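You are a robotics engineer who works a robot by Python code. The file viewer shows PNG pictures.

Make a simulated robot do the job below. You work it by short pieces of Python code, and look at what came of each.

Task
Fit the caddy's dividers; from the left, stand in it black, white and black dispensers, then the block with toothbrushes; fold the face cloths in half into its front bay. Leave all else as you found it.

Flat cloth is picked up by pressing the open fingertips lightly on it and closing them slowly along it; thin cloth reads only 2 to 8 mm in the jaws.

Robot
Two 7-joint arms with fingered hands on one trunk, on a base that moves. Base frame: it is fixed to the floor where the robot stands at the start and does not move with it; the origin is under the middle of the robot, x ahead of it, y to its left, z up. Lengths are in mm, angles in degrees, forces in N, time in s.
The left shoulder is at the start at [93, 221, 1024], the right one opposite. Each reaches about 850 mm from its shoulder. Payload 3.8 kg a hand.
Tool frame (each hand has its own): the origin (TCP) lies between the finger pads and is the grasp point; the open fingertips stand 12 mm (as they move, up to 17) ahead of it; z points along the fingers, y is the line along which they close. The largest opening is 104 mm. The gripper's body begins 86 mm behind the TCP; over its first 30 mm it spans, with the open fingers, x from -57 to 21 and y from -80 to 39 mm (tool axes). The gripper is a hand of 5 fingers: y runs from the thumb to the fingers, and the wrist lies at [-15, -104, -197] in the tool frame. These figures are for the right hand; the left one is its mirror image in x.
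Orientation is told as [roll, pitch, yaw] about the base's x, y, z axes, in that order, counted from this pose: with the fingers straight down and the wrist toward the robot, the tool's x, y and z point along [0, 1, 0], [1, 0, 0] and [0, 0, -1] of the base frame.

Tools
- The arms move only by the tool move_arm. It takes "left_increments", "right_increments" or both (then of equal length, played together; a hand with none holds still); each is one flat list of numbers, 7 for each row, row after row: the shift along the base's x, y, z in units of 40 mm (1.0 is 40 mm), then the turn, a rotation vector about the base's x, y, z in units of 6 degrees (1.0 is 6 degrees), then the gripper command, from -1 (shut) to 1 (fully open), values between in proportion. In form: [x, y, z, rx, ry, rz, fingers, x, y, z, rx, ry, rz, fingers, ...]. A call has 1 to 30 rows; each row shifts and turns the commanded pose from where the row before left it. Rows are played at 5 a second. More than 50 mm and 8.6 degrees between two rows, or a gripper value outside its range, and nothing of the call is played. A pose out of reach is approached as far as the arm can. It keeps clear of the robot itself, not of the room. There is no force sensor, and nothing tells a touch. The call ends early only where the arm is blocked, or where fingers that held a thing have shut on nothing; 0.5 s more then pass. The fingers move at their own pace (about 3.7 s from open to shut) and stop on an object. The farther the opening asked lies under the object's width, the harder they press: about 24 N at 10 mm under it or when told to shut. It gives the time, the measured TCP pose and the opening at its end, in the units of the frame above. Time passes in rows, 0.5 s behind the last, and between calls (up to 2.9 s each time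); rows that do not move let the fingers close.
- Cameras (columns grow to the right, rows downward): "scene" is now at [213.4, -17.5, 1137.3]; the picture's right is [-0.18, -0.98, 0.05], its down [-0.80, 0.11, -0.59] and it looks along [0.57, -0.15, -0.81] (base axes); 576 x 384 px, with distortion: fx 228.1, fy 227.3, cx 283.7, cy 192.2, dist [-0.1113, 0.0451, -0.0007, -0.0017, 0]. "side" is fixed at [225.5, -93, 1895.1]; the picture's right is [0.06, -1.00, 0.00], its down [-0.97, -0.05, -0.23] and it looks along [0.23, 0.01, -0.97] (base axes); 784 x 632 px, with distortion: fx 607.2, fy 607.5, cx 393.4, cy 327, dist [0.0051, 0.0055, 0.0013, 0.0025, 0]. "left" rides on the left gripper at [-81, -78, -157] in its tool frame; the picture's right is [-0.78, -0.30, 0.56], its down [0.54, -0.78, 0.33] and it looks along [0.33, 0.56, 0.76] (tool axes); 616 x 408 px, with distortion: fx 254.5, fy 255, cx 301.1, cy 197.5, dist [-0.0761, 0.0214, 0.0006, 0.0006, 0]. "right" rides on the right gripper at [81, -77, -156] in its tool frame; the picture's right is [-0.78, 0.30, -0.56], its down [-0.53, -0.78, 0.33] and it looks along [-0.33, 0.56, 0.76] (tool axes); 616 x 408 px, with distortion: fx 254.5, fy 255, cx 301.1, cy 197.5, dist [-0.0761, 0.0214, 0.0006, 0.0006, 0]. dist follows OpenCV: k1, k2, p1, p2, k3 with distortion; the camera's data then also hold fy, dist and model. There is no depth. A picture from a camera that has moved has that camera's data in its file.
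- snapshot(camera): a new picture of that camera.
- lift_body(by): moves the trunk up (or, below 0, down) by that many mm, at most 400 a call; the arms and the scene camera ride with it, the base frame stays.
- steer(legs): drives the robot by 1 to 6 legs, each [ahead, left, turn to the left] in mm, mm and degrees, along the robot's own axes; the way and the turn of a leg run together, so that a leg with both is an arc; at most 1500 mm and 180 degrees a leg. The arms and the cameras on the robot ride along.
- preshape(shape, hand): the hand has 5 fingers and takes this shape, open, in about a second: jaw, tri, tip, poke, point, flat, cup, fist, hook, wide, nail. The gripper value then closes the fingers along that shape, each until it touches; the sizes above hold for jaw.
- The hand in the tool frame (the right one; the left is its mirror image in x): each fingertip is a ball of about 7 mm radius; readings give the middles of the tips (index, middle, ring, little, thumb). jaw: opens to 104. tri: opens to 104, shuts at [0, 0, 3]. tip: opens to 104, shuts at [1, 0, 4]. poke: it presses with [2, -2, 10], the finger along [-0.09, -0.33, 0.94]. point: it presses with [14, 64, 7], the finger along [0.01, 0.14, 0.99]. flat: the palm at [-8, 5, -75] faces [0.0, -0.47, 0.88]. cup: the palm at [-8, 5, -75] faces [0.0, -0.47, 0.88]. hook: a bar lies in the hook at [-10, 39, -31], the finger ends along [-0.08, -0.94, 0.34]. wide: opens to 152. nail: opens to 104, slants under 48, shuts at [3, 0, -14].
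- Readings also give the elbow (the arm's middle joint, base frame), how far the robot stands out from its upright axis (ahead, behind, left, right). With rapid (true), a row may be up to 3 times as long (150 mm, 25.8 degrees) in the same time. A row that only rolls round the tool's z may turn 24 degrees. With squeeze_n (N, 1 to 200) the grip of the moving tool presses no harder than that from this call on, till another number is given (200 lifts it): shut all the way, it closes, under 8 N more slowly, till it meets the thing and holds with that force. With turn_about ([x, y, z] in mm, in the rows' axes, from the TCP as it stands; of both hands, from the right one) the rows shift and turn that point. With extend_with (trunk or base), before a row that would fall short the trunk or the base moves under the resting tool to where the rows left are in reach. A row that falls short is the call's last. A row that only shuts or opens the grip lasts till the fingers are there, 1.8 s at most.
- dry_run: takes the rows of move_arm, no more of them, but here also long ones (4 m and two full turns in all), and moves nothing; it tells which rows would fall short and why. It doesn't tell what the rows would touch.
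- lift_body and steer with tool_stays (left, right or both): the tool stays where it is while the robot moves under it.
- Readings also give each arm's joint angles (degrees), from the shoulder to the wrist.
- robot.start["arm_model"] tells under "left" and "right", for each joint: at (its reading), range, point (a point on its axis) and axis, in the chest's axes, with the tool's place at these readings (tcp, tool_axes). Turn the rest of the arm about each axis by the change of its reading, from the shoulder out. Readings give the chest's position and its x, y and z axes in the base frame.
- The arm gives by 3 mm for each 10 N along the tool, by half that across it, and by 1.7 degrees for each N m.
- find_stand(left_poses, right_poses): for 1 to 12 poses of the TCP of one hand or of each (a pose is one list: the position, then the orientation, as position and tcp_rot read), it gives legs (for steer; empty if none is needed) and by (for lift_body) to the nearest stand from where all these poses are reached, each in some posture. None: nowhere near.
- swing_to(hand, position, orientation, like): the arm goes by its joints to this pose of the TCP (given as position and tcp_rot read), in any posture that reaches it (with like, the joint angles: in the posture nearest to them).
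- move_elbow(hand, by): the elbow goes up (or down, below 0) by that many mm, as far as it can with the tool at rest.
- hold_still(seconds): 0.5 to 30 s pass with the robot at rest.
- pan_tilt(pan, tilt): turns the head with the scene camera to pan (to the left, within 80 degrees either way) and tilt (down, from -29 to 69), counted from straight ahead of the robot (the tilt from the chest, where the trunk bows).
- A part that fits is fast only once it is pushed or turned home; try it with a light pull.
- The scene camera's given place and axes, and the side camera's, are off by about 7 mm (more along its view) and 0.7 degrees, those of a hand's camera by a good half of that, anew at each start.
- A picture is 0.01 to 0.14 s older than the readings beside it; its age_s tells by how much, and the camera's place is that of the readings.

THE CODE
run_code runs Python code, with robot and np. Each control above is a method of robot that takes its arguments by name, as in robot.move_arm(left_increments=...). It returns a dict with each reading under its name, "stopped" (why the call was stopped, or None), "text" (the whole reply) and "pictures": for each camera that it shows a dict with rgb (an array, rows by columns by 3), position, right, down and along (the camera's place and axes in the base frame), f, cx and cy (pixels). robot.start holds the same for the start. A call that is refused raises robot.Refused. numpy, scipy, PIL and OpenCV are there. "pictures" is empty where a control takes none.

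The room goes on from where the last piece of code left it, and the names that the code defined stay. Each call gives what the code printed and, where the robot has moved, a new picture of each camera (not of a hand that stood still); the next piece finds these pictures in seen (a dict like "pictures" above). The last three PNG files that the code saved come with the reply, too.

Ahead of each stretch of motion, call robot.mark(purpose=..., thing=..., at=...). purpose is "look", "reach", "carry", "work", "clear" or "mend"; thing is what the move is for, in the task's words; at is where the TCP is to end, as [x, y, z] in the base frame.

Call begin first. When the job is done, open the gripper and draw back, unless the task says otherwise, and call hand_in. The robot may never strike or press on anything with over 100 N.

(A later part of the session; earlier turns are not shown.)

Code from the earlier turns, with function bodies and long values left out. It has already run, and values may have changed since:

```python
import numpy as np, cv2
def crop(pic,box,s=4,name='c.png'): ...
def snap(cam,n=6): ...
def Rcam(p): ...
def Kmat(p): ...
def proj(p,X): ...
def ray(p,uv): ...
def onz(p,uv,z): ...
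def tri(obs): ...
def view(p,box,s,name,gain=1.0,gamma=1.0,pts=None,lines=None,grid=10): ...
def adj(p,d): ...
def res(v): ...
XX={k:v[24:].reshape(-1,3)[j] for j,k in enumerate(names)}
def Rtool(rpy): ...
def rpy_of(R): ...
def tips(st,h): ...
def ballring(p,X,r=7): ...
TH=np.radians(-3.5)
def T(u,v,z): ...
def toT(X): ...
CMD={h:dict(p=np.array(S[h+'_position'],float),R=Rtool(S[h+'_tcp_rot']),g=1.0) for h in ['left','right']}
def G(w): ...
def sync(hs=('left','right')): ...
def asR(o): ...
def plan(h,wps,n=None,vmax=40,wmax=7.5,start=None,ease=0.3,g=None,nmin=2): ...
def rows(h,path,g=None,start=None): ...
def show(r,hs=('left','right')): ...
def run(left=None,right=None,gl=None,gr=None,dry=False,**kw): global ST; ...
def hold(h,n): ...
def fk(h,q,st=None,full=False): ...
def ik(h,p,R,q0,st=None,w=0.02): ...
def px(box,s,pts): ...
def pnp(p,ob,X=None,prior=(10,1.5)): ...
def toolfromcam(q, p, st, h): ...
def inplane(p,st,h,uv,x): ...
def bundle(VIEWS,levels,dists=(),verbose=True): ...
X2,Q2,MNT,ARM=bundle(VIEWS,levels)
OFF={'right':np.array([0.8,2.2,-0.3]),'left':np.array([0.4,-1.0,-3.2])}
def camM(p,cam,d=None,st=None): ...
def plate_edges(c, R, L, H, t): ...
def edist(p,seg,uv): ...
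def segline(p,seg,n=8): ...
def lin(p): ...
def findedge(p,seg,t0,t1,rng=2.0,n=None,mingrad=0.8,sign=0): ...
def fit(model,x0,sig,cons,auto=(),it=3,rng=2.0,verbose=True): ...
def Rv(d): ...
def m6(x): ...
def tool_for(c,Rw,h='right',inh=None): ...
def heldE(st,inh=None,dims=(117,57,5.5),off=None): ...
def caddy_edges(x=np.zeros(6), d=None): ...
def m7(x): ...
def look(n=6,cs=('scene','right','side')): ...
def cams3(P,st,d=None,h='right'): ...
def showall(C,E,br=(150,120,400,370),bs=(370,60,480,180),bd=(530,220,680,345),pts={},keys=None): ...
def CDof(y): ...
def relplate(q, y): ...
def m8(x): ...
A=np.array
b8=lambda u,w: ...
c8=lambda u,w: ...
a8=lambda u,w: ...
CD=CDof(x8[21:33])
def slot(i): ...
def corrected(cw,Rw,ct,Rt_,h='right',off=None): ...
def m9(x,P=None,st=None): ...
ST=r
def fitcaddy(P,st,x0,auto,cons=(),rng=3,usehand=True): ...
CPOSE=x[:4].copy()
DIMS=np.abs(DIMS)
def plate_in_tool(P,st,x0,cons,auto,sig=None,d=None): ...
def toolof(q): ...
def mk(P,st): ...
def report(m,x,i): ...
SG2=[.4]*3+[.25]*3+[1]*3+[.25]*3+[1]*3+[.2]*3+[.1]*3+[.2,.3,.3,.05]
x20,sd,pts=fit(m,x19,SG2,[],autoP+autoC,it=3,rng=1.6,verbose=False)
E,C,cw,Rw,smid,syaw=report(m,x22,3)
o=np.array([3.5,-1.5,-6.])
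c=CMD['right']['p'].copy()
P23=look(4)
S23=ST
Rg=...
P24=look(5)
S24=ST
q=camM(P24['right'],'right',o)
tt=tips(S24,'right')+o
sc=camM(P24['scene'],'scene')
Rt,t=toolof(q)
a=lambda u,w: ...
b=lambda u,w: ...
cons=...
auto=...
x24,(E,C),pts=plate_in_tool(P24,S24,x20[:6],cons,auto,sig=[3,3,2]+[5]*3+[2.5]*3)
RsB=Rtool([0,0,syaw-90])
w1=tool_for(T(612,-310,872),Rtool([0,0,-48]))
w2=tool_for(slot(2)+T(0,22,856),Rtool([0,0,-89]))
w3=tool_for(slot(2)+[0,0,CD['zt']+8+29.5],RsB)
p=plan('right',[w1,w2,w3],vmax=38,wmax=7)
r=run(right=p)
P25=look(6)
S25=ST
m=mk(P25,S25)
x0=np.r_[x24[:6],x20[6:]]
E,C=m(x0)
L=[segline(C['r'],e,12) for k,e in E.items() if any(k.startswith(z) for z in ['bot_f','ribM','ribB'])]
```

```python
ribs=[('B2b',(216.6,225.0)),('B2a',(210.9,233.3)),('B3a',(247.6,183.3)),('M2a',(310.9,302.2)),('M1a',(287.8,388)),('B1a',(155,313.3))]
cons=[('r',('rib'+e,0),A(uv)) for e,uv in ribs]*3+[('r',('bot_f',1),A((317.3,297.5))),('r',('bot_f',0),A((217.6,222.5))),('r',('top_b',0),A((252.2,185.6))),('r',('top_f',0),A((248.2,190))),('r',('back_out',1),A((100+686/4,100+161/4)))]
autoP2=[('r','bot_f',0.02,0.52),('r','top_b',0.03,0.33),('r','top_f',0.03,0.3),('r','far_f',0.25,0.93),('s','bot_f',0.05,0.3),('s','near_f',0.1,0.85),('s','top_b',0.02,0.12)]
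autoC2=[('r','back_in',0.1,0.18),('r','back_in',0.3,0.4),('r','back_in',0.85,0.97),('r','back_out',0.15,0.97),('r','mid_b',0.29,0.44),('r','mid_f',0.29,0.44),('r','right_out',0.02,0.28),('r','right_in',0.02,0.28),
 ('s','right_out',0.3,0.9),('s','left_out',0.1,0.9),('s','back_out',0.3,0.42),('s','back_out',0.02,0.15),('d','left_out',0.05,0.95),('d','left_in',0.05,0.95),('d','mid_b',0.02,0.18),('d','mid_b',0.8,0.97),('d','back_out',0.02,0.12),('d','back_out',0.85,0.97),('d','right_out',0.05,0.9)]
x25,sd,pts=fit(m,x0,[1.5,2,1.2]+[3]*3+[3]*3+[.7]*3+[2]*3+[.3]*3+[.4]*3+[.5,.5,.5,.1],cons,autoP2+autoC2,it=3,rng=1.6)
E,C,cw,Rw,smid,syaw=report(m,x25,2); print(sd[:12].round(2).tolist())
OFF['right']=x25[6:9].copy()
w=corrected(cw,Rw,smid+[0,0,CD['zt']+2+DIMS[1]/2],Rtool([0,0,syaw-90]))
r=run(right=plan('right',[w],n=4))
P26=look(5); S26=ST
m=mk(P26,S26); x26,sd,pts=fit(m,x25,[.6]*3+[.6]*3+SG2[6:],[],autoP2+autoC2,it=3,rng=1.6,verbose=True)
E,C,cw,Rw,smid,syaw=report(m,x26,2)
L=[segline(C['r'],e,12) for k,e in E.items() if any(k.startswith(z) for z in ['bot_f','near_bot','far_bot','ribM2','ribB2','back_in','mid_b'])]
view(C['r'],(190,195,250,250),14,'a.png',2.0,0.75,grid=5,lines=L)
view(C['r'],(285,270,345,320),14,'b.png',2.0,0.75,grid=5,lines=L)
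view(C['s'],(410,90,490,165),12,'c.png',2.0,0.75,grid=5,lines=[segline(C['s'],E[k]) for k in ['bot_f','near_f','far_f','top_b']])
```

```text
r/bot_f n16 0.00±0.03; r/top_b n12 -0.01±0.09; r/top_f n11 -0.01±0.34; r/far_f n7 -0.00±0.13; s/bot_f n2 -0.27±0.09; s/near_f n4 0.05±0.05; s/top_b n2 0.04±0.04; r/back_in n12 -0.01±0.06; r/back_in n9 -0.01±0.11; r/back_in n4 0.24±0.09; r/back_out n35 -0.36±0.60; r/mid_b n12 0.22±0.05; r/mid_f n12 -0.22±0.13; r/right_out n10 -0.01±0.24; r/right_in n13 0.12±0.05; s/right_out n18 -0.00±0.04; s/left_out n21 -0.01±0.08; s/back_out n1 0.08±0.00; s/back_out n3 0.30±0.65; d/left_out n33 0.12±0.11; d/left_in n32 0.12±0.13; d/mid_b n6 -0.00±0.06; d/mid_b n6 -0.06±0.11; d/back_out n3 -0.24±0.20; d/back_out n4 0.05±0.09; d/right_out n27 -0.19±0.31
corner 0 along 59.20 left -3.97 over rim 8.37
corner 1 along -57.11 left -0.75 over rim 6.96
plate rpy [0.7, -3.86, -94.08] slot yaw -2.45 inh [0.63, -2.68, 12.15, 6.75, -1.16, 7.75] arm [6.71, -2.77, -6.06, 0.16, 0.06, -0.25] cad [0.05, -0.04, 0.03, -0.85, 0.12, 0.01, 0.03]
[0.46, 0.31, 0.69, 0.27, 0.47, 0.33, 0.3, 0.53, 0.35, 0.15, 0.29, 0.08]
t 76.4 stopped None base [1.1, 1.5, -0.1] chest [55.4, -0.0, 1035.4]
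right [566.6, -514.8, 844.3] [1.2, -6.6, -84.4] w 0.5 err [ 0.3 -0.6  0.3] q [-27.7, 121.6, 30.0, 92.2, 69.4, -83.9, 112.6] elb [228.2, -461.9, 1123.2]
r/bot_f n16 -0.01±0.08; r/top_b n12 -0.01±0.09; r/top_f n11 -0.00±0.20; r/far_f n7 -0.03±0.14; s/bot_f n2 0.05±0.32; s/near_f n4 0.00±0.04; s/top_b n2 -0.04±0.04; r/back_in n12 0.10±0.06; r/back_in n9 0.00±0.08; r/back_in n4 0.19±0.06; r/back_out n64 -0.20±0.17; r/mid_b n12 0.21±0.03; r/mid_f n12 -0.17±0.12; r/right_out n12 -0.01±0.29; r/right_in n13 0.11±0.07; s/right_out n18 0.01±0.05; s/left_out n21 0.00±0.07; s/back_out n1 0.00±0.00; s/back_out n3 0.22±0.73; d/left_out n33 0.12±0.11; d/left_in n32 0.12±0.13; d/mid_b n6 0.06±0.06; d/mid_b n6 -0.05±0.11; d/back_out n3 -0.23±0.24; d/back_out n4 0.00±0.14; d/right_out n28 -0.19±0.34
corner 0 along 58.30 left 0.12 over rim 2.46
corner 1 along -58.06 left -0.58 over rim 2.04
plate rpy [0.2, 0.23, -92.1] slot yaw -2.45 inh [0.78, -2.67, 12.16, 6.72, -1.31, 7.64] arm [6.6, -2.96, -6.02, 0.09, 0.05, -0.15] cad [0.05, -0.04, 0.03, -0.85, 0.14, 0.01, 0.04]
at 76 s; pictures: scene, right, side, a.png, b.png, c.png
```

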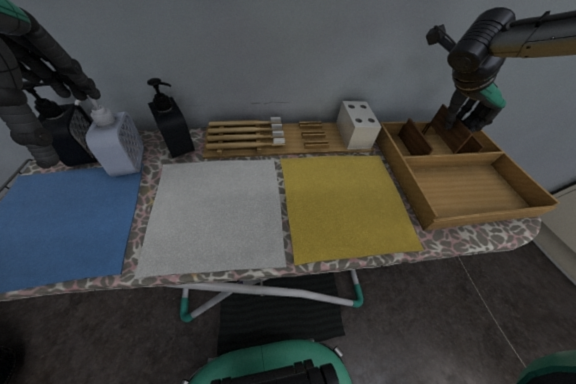

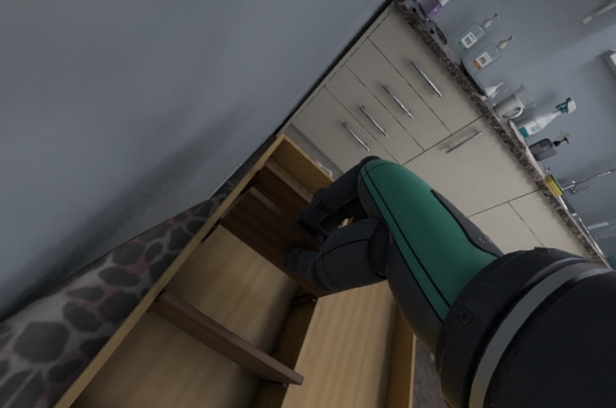

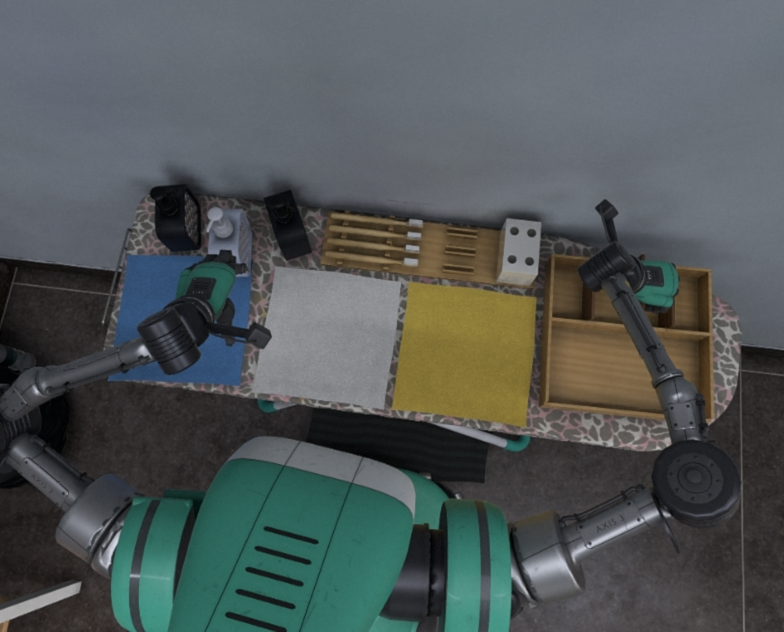

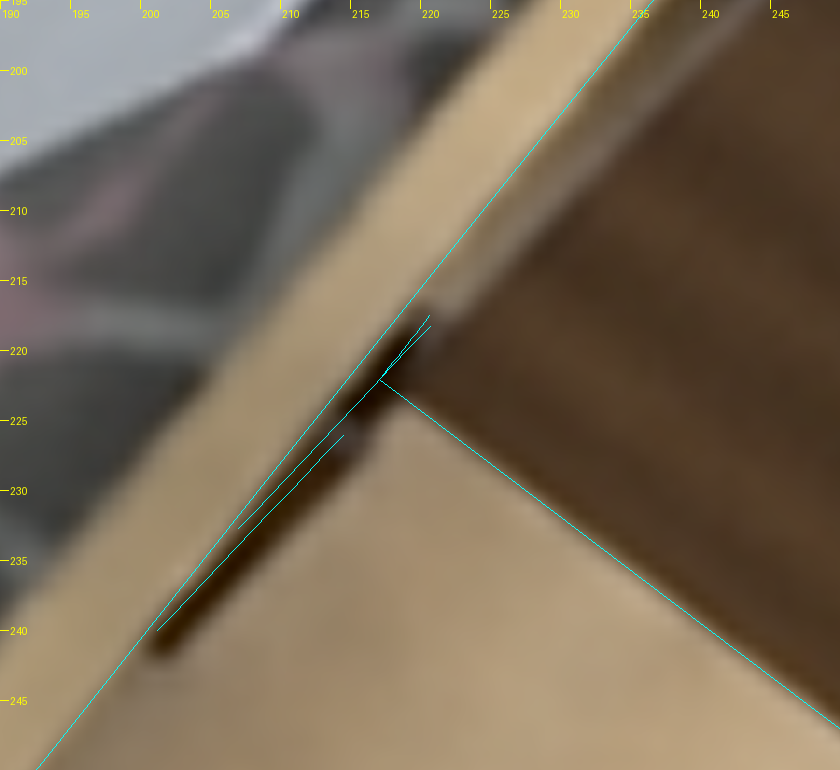

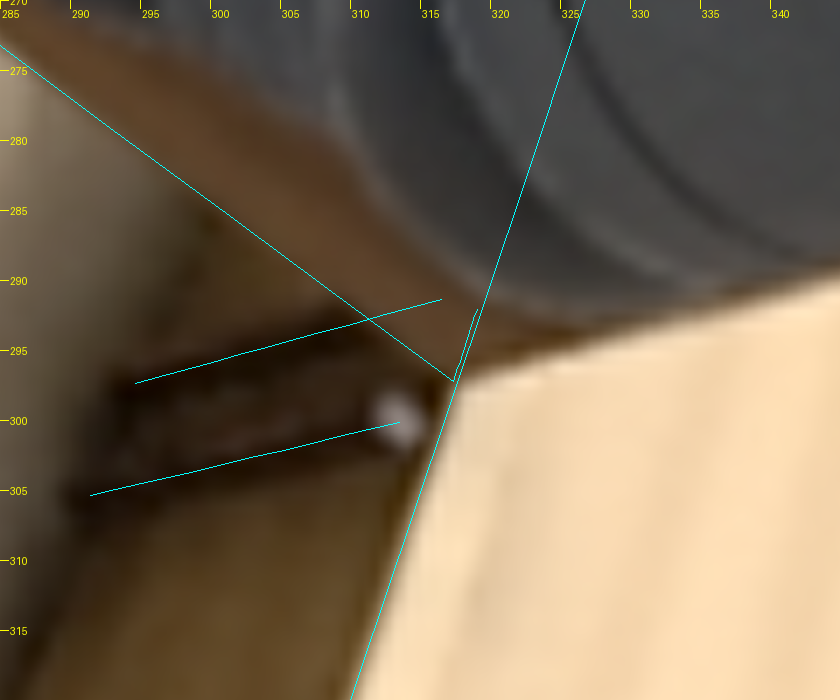

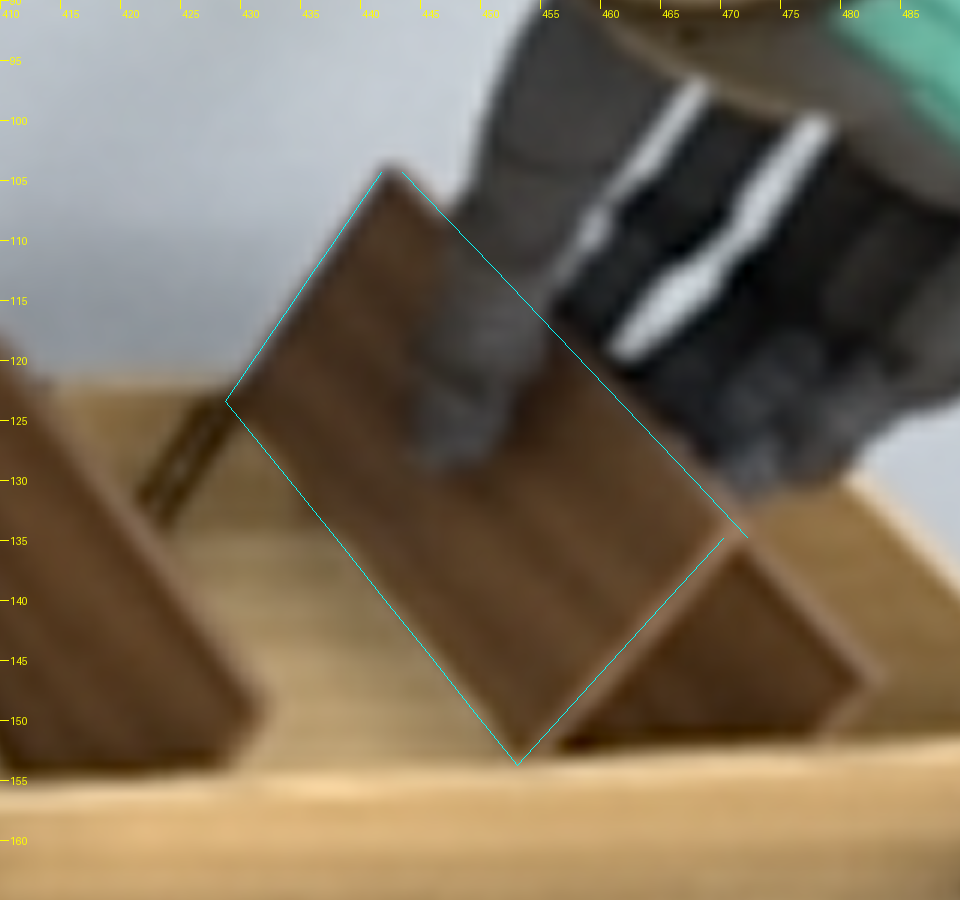

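```python
robot.mark(purpose='work',thing='divider into the middle slot',at=list(CMD['right']['p']-[0,0,44]))
w=corrected(cw,Rw,smid+[0,0,CD['zt']+1+DIMS[1]/2],Rtool([0,0,syaw-90]))
r=run(right=plan('right',[(w[0]-[0,0,1],w[1]),(w[0]-[0,0,11],w[1])],n=5))
P27=look(3); S27=ST
m=mk(P27,S27); E,C=m(x26)
dd=[np.median(edist(C['r'],E[e],findedge(C['r'],E[e],a_,b_,2.5))) for e,a_,b_ in[('bot_f',0.12,0.25),('bot_f',0.4,0.52),('top_b',0.03,0.3)]]
print(np.round(dd,2).tolist())
if np.abs(dd).max()<0.8 and abs(r['right_position'][2]-CMD['right']['p'][2])<1.3:
    r=run(right=plan('right',[(CMD['right']['p']-[0,0,35],None)],n=6)); print(r['right_fingertips'])
P28=look(4); S28=ST
m=mk(P28,S28); x28,sd,pts=fit(m,x26,[1.]*3+[.5]*3+SG2[6:],[],[z for z in autoP2 if z[1]!='far_f']+autoC2,it=3,rng=2,verbose=False)
E,C,cw,Rw,smid,syaw=report(m,x28,2)
view(C['r'],(180,130,380,340),5,'a.png',2.6,0.7,grid=10)
view(P28['side'],(140,170,330,290),8,'b.png',3,0.6,grid=5)
```

```text
t 77.8 stopped None base [1.1, 1.5, -0.1] chest [55.6, 0.2, 1035.4]
right [567.0, -514.0, 832.1] [1.1, -6.6, -84.9] w 0.5 err [ 0.6 -0.2  0.3] q [-29.4, 122.0, 29.8, 91.9, 69.2, -83.0, 114.2] elb [232.0, -460.9, 1120.0]
[0.47, 0.24, -0.0]
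t 79.3 stopped None base [1.1, 1.5, -0.1] chest [54.5, 0.8, 1035.5]
right [567.2, -513.7, 800.7] [0.9, -6.7, -84.8] w 2.3 err [0.8 0.1 3.9] q [-33.8, 123.0, 29.5, 91.1, 68.4, -79.9, 117.0] elb [242.0, -457.9, 1111.8]
[[5.2, 7.3, 4.4], [-11.4, 5.8, 3.0], [-26.8, 3.5, -1.4], [-42.2, 5.8, -12.4], [0.1, -9.9, 2.4]]
corner 0 along 60.30 left 0.30 over rim -39.99
corner 1 along -56.07 left 0.40 over rim -40.75
plate rpy [0.38, -0.13, -92.5] slot yaw -2.44 inh [2.07, -2.23, 10.64, 6.57, -0.98, 7.61] arm [6.94, -3.02, -6.83, 0.04, -0.04, -0.2] cad [0.05, -0.04, 0.03, -0.85, 0.13, 0.03, 0.04]
at 79 s; pictures: scene, right, side, a.png, b.png
```

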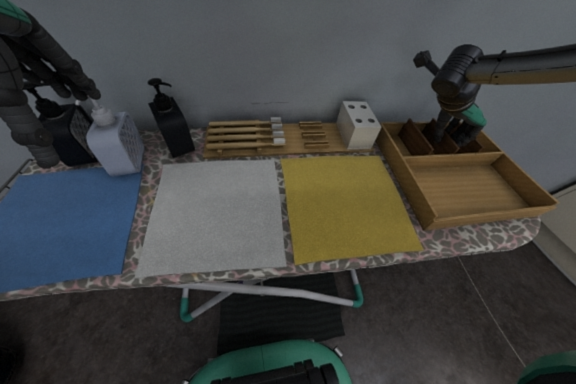

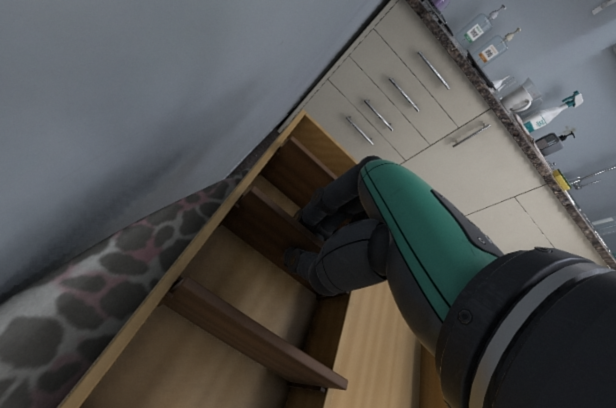

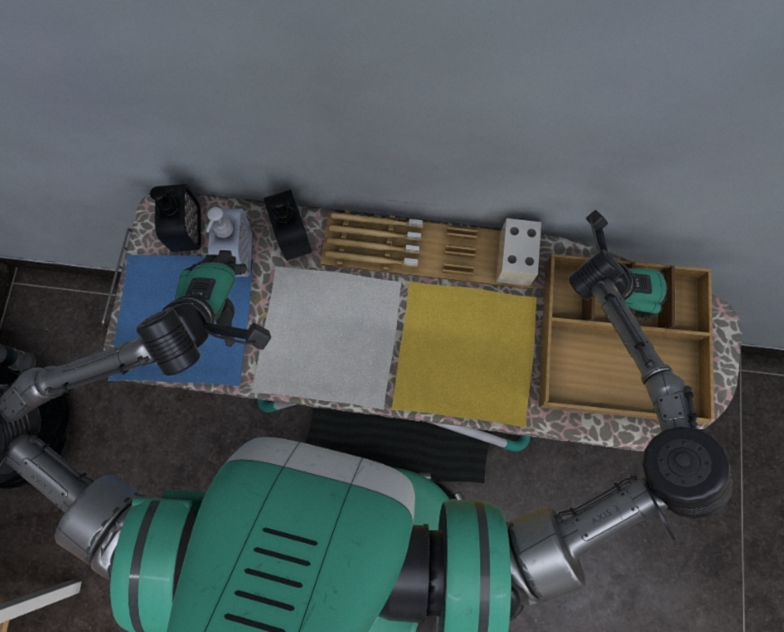

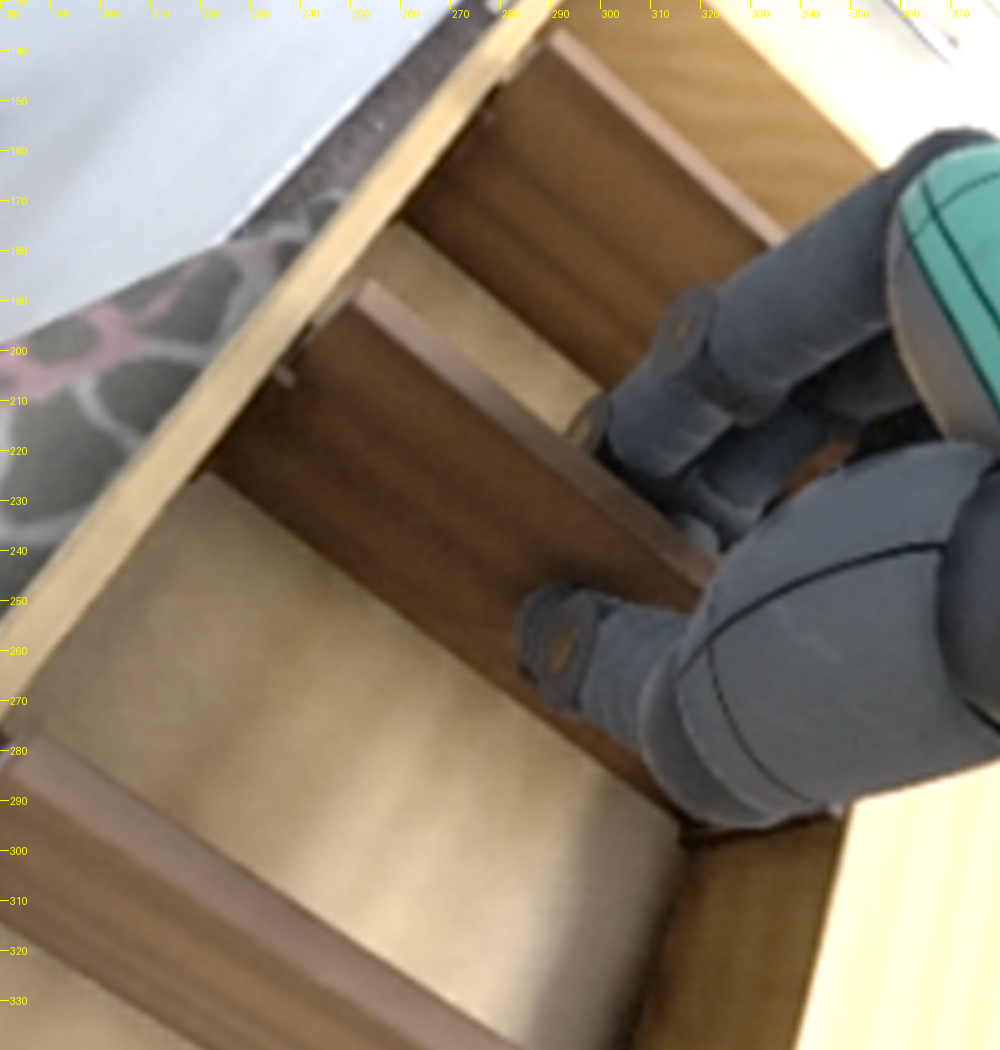

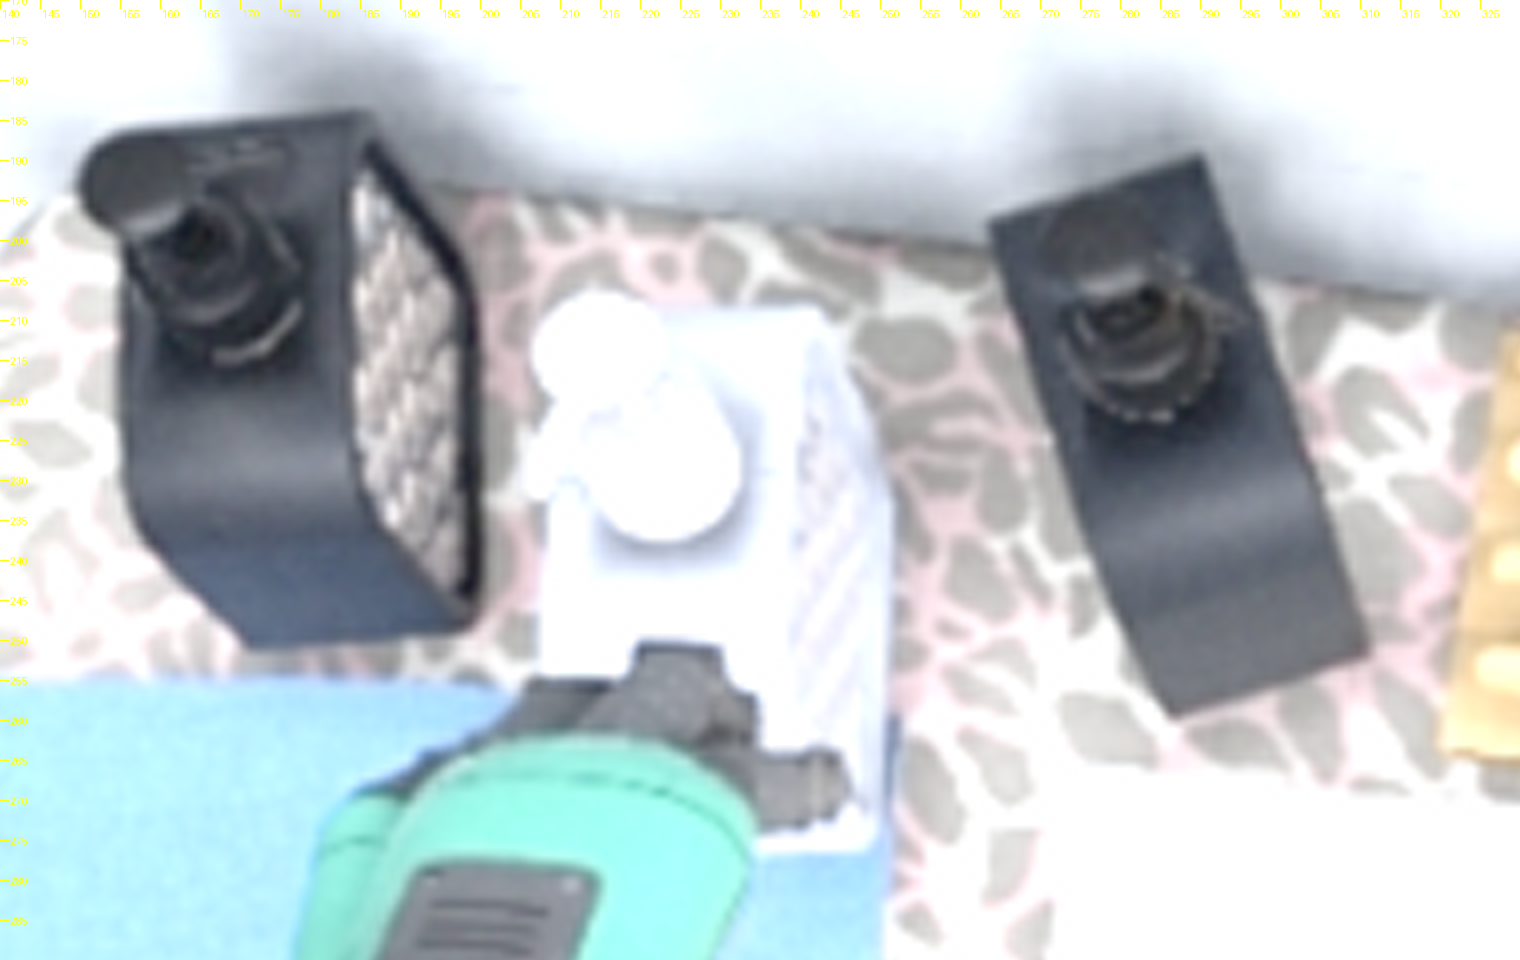

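```python
sd0,sc0,lf0=Q2['side'],Q2['scene'],Q2['left']
d_=lambda u,w:(140+u/8,170+w/8); s_=lambda u,w:(u/7,60+w/7); l_=lambda u,w:(220+u/7,90+w/7)
PT={'K1_top':[(sd0,d_(1100,240)),(sc0,s_(1078,147)),(lf0,l_(578,140))],'K1_noz':[(sd0,d_(1238,320)),(sc0,s_(1193,182)),(lf0,l_(746,94))],
'K2_bl':[(sd0,d_(105,135))],'K2_br':[(sd0,d_(368,112)),(sc0,s_(528,305))],'K2_fr0':[(sd0,d_(476,630)),(sc0,s_(680,712))],'K2_fl0':[(sd0,d_(246,648)),(sc0,s_(470,742)),(lf0,l_(352,1040))],
'W_br':[(sd0,d_(822,310)),(sc0,s_(872,361)),(lf0,l_(460,505))],'W_fr0':[(sd0,d_(872,850)),(sc0,s_(977,780)),(lf0,l_(793,930))],'W_fl0':[(sc0,s_(770,812)),(lf0,l_(615,1056))],'W_noz':[(sd0,d_(535,495)),(sc0,s_(535,308))]}
for k,ob in PT.items():
    if len(ob)>1: X,e=tri(ob); print(k,toT(X),e)
for k in ['K1_fl0','K1_fr0','K1_bl','K1_br']: print(k,toT(XX[k]))
print('K2 top',toT(onz(sd0,d_(140,182),908.5)),'W top',toT(onz(sd0,d_(600,347),908.5)),'K2 noz',toT(onz(sd0,d_(280,148),898)))
def circ(c,r,n=24): return np.array([c+r*np.array([np.cos(t),np.sin(t),0]) for t in np.linspace(0,2*np.pi,n)])
def disp_lines(p,u,v,yaw,z0=747.5,L=99,W=53,Hb=96,R=None):
    R=Rv([0,0,yaw+np.degrees(TH)]) if R is None else R; c=T(u,v,z0); out=[]
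    prof=[(-L/2,0),(L/2,0),(L/2,Hb)]+[(-L/2+35-35*np.sin(t),Hb-35+35*np.cos(t)) for t in np.linspace(0,np.pi/2,6)]+[(-L/2,0)]
    for s in(1,-1): out.append(proj(p,[c+R@[a_,s*W/2,z] for a_,z in prof]))
    for a_,z in[(-L/2,0),(L/2,Hb)]: out.append(proj(p,[c+R@[a_,s*W/2,z] for s in(1,-1)]))
    for r_,z in[(16,Hb+2),(16,Hb+18),(11,Hb+30),(13,161)]: out.append(proj(p,c+circ(np.array([0,0,z]),r_)@R.T))
    return out
DP=dict(K1=(661.5,178.5,25.3),W=(636,297,5),K2=(686,392,7))
LL=lambda p:sum([disp_lines(p,*v_) for v_ in DP.values()],[])
view(sd0,(140,170,330,290),7,'a.png',3,0.6,grid=5,lines=LL(sd0))
view(sc0,(0,60,210,200),7,'b.png',2.4,0.6,lines=LL(sc0))
view(lf0,(250,90,400,250),8,'c.png',2.4,0.6,lines=LL(lf0))
```

```text
K1_top [663.3 179.1 908.7] [array([ 0.1, -0.1]), array([-0.3,  0. ]), array([ 0.2, -0.1])]
K1_noz [649.9 146.8 904.2] [array([0.2, 0. ]), array([-0.2,  0.1]), array([-0.1, -0.2])]
K2_br [701.8 375.6 844. ] [array([-1.2,  0.6]), array([ 1.4, -0.3])]
K2_fr0 [610.8 356.8 751.4] [array([ 1. , -0.5]), array([-1. ,  0.4])]
K2_fl0 [600.9 407.1 752. ] [array([ 4., -1.]), array([3.9, 0.3]), array([-5.4,  4.4])]
W_br [664.8 261.2 843.5] [array([-1.8,  0.7]), array([ 1.6, -0.1]), array([-0.2, -0.5])]
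W_fr0 [562.5 246.  762.2] [array([ 0.5, -0.5]), array([-1.9,  0.6]), array([ 1.3, -1. ])]
W_fl0 [556.  304.4 761.5] [array([-0.7,  0.3]), array([ 0.4, -0.6])]
W_noz [589.5 290.  910.4] [array([ 0.6, -0.3]), array([-0.8,  0.2])]
K1_fl0 [605.6 180.8 756.4]
K1_fr0 [627.4 133.1 757.9]
K1_bl [693.7 223.8 842.6]
K1_br [716.6 175.4 842.8]
K2 top [651.7 392.5 908.5] W top [625.2 284.1 908.5] K2 noz [668.  368.1 898. ]
at 79 s; pictures: a.png, b.png, c.png
```

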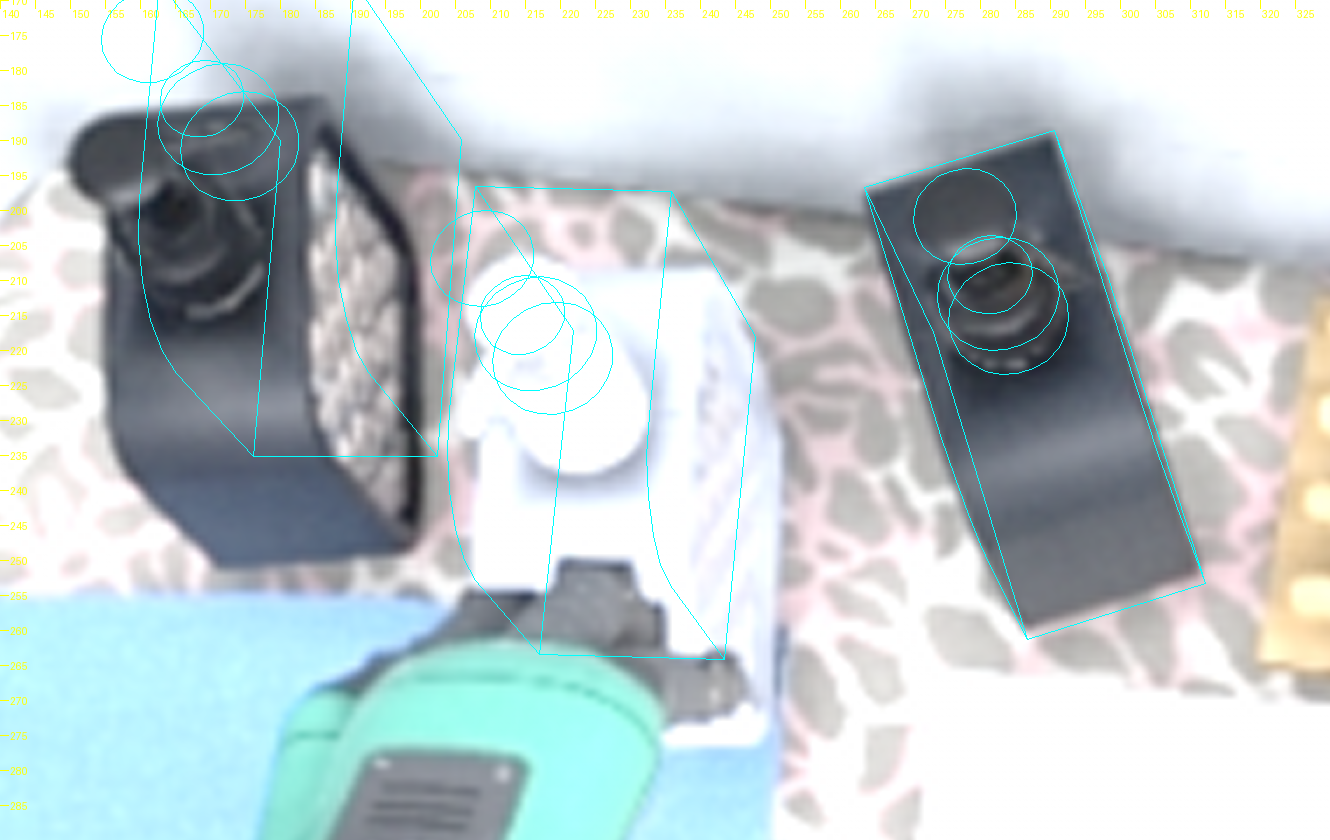

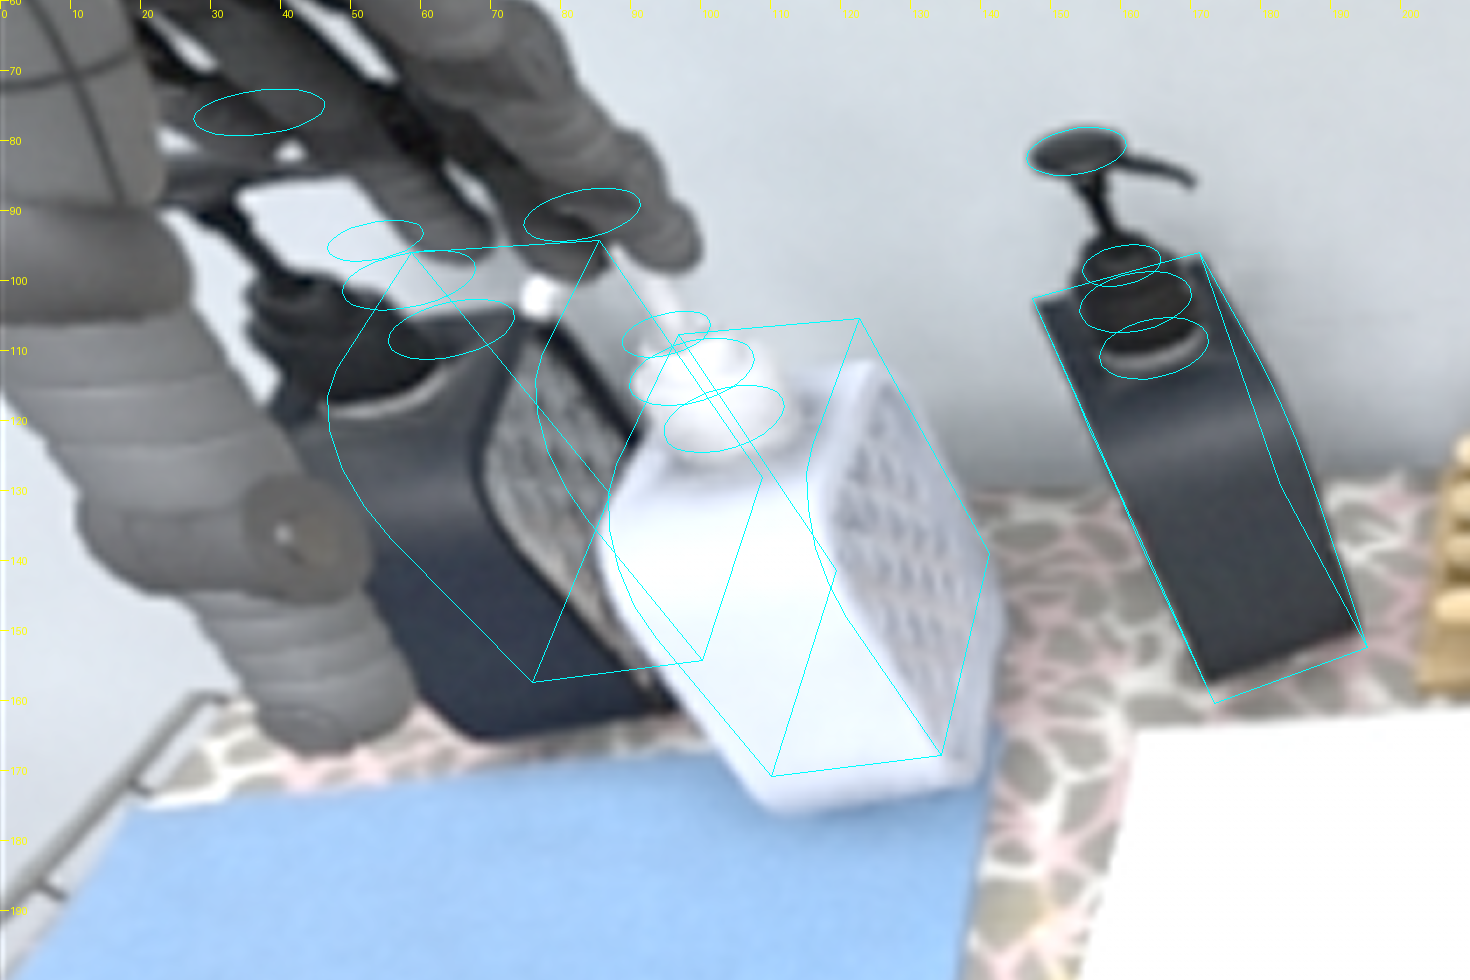

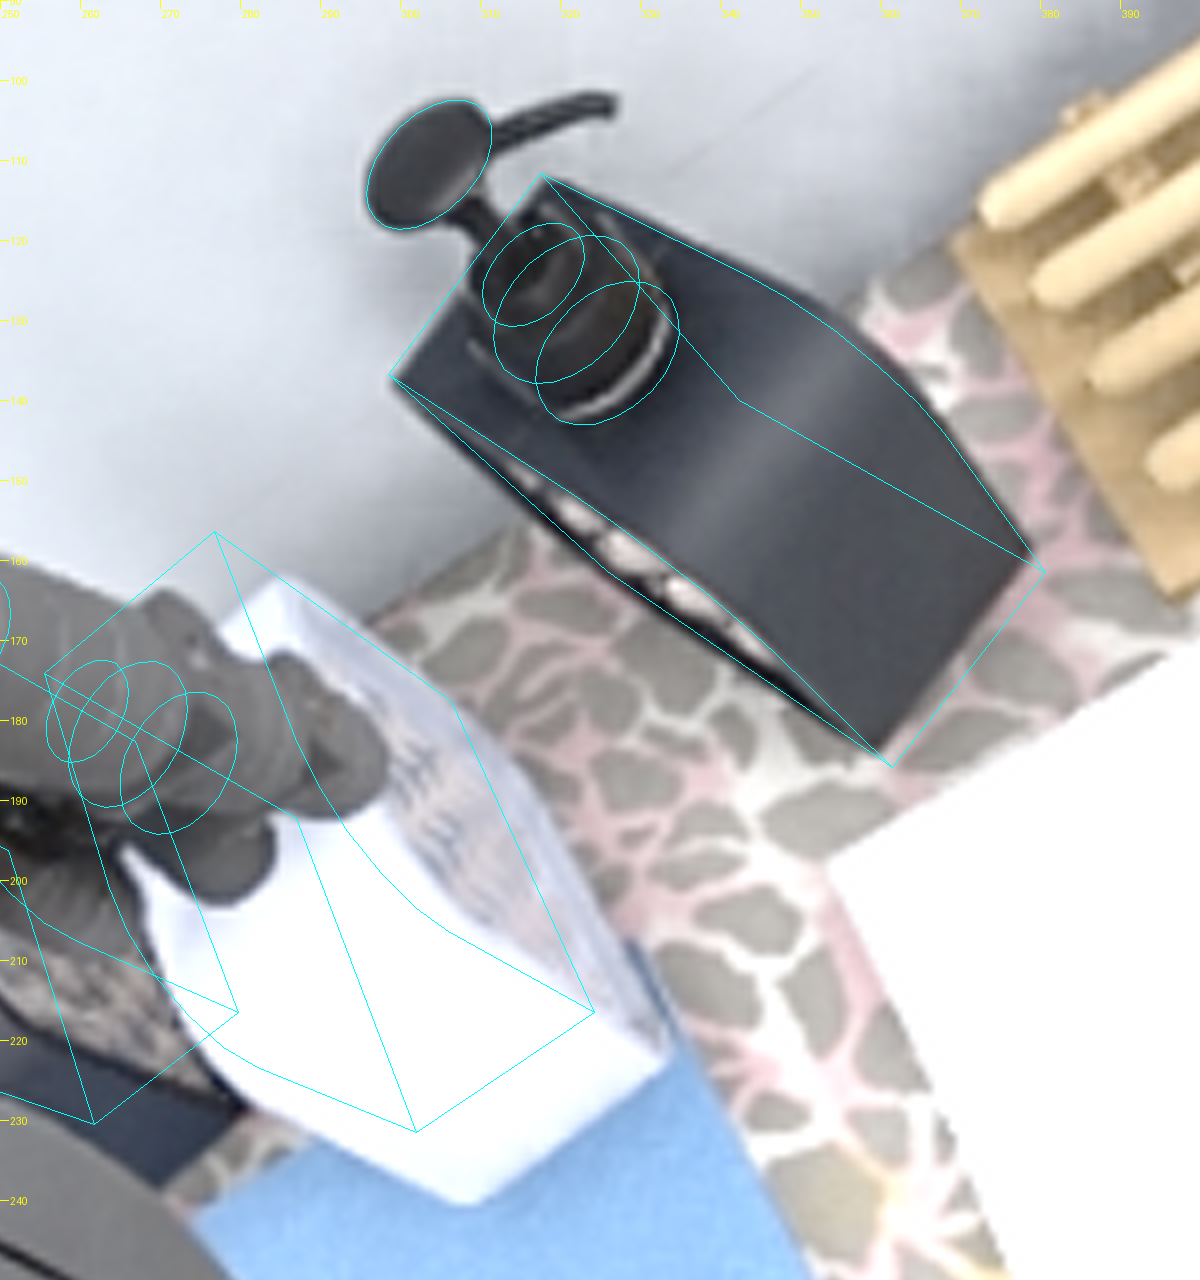

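```python
def cadT(u,v,z):
    c0=T(610,-480,793); return c0+Rv([0,0,CPOSE[3]])@(T(u,v,z)-c0)+T(*CPOSE[:3])
COMP=[(CD['vl'],CD['vs'][0]+2.75),(CD['vs'][0]-2.75,CD['vs'][1]+2.75),(CD['vs'][1]-2.75,CD['vs'][2]+2.75),(CD['vs'][2]-2.75,CD['vr'])]
UC=(CD['ub']+CD['um'])/2
CC=[cadT(UC,np.mean(c_),0) for c_ in COMP]; print(A(CC),[round(c_[0]-c_[1],1) for c_ in COMP])
def P6(p,rpy): return [float(z) for z in p]+[float(z) for z in rpy]
L=[P6(T(622,283,862),(0,0,-5)),P6(T(622,283,940),(0,0,-5)),P6(T(663,179,860),(0,0,5)),P6(CC[0]+[0,0,866],(0,0,-12)),P6(CC[1]+[0,0,866],(0,0,-12)),P6(CC[1]+[0,0,945],(0,0,-12)),P6(CC[2]+[0,0,866],(0,0,-20)),P6(CC[2]+[0,0,945],(0,0,-20))]
print(robot.find_stand(left_poses=L)['text'])
for by,bx in[(-320,0),(-320,30),(-280,30)]:
    q=A(ST['left_joint angles']); o_=[]
    for z in L:
        q,e=ik('left',A(z[:3])-[bx,by,0],Rtool(z[3:]),q); o_.append((q.round().astype(int).tolist(),round(e,1)))
    print(by,bx); [print('  ',z) for z in o_]
sh=A([30,-310,0.])
p=plan('left',[(T(652,392,862),(0,0,0)),(T(640,380,945),None)]+[(A(L[i][:3])-sh,L[i][3:]) for i in (7,6)],n=28,ease=0)
S_=robot.dry_run(left_increments=rows('left',p)[0]); print(S_['text'][:600])
```

```text
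[[ 579.1 -407.6   -0. ]
 [ 576.  -480.    -0. ]
 [ 572.8 -552.7   -0. ]
 [ 569.6 -627.5   -0. ]] [np.float64(66.8), np.float64(67.2), np.float64(67.4), np.float64(71.2)]
legs: [[0.0, -150.0, 0.0], [0.0, 0.0, -60.0]]
by: 0.0
-320 0
   ([93, 67, -60, 56, 88, -66, -21], np.float64(0.0))
   ([104, 63, -59, 51, 84, -76, -21], np.float64(0.0))
   ([93, 64, -64, 73, 72, -65, 13], np.float64(0.0))
   ([100, 12, -76, 91, 50, -86, 63], np.float64(0.0))
   ([102, -1, -78, 78, 49, -85, 64], np.float64(0.0))
   ([109, -4, -72, 74, 54, -91, 60], np.float64(0.0))
   ([103, -14, -78, 62, 50, -78, 56], np.float64(0.0))
   ([111, -17, -72, 57, 55, -83, 51], np.float64(0.0))
-320 30
   ([92, 75, -63, 66, 92, -64, -18], np.float64(0.0))
   ([102, 71, -61, 61, 87, -75, -17], np.float64(0.0))
   ([93, 71, -66, 82, 74, -64, 16], np.float64(0.0))
   ([101, 14, -78, 98, 51, -88, 68], np.float64(0.0))
   ([103, 0, -79, 85, 50, -88, 69], np.float64(0.0))
   ([110, -2, -73, 81, 55, -93, 65], np.float64(0.0))
   ([104, -12, -80, 70, 51, -81, 61], np.float64(0.0))
   ([111, -14, -73, 66, 56, -86, 57], np.float64(0.0))
-280 30
   ([93, 77, -66, 75, 90, -62, -9], np.float64(0.0))
   ([102, 74, -63, 71, 87, -74, -9], np.float64(0.0))
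   ([94, 70, -68, 87, 71, -65, 23], np.float64(0.0))
   ([103, 7, -80, 91, 51, -87, 69], np.float64(0.0))
   ([104, -8, -81, 76, 50, -86, 70], np.float64(0.0))
   ([112, -10, -74, 72, 55, -91, 65], np.float64(0.0))
   ([113, -20, -90, 58, 63, -73, 63], np.float64(1.2))
   ([125, -20, -90, 56, 76, -73, 60], np.float64(4.5))
every row is in reach
left fingertips at the last pose, as now bent (base frame): [[595.0, -268.0, 864.0], [602.0, -252.0, 863.0], [608.0, -237.0, 867.0], [611.0, -221.0, 886.0], [487.0, -222.0, 865.0]]
at 79 s; pictures: scene, side
```

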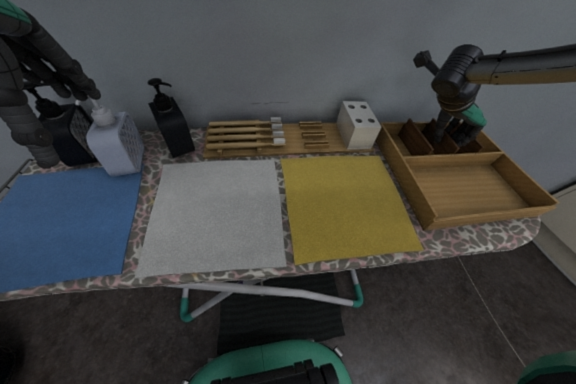

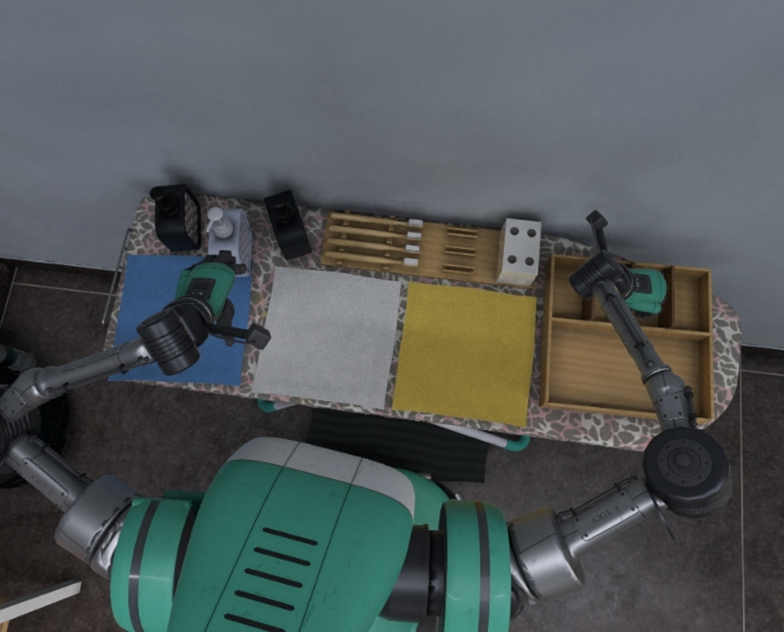

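```python
robot.mark(purpose='clear',thing='divider',at=[420,-430,960])
c=CMD['right']['p'].copy(); Rg=CMD['right']['R']
r=run(right=[(c+[0,0,3],Rg),(c+[0,0,4.5],Rg),(c+[0,0,4.5],Rg),(c+[0,0,6],Rg)],gr=G(20))
MNT['left']=np.zeros(6); OFF['left']=A([1.5,-1.2,-8.]); ol=OFF['left']
K2=T(651.3,392.3,0)
robot.mark(purpose='reach',thing='black dispenser',at=list(K2+[0,0,861]-ol))
c=CMD['right']['p'].copy()
pr=plan('right',[(c+[0,0,35],None),(A([530,-500,905.]),(0,0,-45)),(A([420,-430,960.]),(0,0,55))],vmax=40,wmax=8,ease=0.2)
pl=plan('left',[(K2+[-70,-45,975]-ol,(0,0,1)),(K2+[0,-2.5,928]-ol,(0,0,2))],n=len(pr))
print(len(pr))
r=run(left=pl,right=pr,gl=G(58),gr=[G(20)]*4+[G(80)]*(len(pr)-4))
P29=look(6,('scene','left','side')); S29=ST
DP=dict(K1=(661.5,178.5,25.3),K2=(651.3,392.3,11.7))
def disp_lines(p,u,v,yaw,z0=747.5,L=99,W=53,Hb=96,R=None,c=None,pu=1.5,top=161,cr=16):
    R=Rv([0,0,yaw+np.degrees(TH)]) if R is None else R; c=T(u,v,z0) if c is None else c; out=[]
    prof=[(-L/2,9),(-L/2+5,0),(L/2-5,0),(L/2,9),(L/2,Hb)]+[(-L/2+35-35*np.sin(t),Hb-35+35*np.cos(t)) for t in np.linspace(0,np.pi/2,6)]+[(-L/2,9)]
    for s in(1,-1): out.append(proj(p,[c+R@[a_,s*W/2,z] for a_,z in prof]))
    for a_,z in[(-L/2,9),(L/2,Hb)]: out.append(proj(p,[c+R@[a_,s*W/2,z] for s in(1,-1)]))
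    for r_,z in[(cr,Hb+4),(cr,Hb+22),(13,top)]: out.append(proj(p,c+circ(np.array([pu,0,z]),r_)@R.T))
    return out
WD=dict(L=104,W=59,Hb=96,pu=13,top=163)
LL=lambda p:sum([disp_lines(p,*v_) for v_ in DP.values()],[])+disp_lines(p,609.3,283,8.4,z0=748.5,**WD)
q=camM(P29['left'],'left',ol); tt=tips(S29,'left')+ol
view(q,(200,120,616,408),3.4,'a.png',2.4,0.65,grid=20,lines=LL(q)+[ballring(q,X) for X in tt[[0,1,4]]],pts=proj(q,[XX[k] for k in['W_bl','L_br','L_bl','R_fl']]))
sc=camM(P29['scene'],'scene'); view(sc,(0,40,210,200),6.5,'b.png',2.2,0.65,lines=LL(sc))
sdc=camM(P29['side'],'side'); view(sdc,(130,150,330,300),6.5,'c.png',2.2,0.65,lines=LL(sdc))
```

```text
t 80.6 stopped None base [1.1, 1.5, -0.1] chest [55.3, -0.1, 1035.4]
right [566.8, -514.1, 802.7] [0.8, -6.6, -84.8] w 18.3 err [ 0.4 -0.3 -0.1] q [-33.3, 122.9, 29.4, 91.3, 68.6, -80.3, 116.7] elb [241.0, -459.2, 1112.9]
24
t 85.8 stopped None base [1.1, 1.5, -0.1] chest [55.3, 0.0, 1035.9]
left [672.4, 350.7, 936.3] [-0.1, 0.3, 1.8] w 57.9 err [-0.1  0.2  0.3] q [102.8, 57.8, -65.7, 81.8, 70.0, -76.4, 23.5] elb [272.0, 454.0, 1024.0]
right [420.9, -429.8, 960.8] [-0.1, 0.2, 54.9] w 79.8 err [0.9 0.2 0.8] q [11.6, 74.1, 41.7, 103.0, 108.7, -101.4, -39.5] elb [109.0, -506.9, 962.1]
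at 86 s; pictures: scene, right, left, side, a.png, b.png, c.png
```

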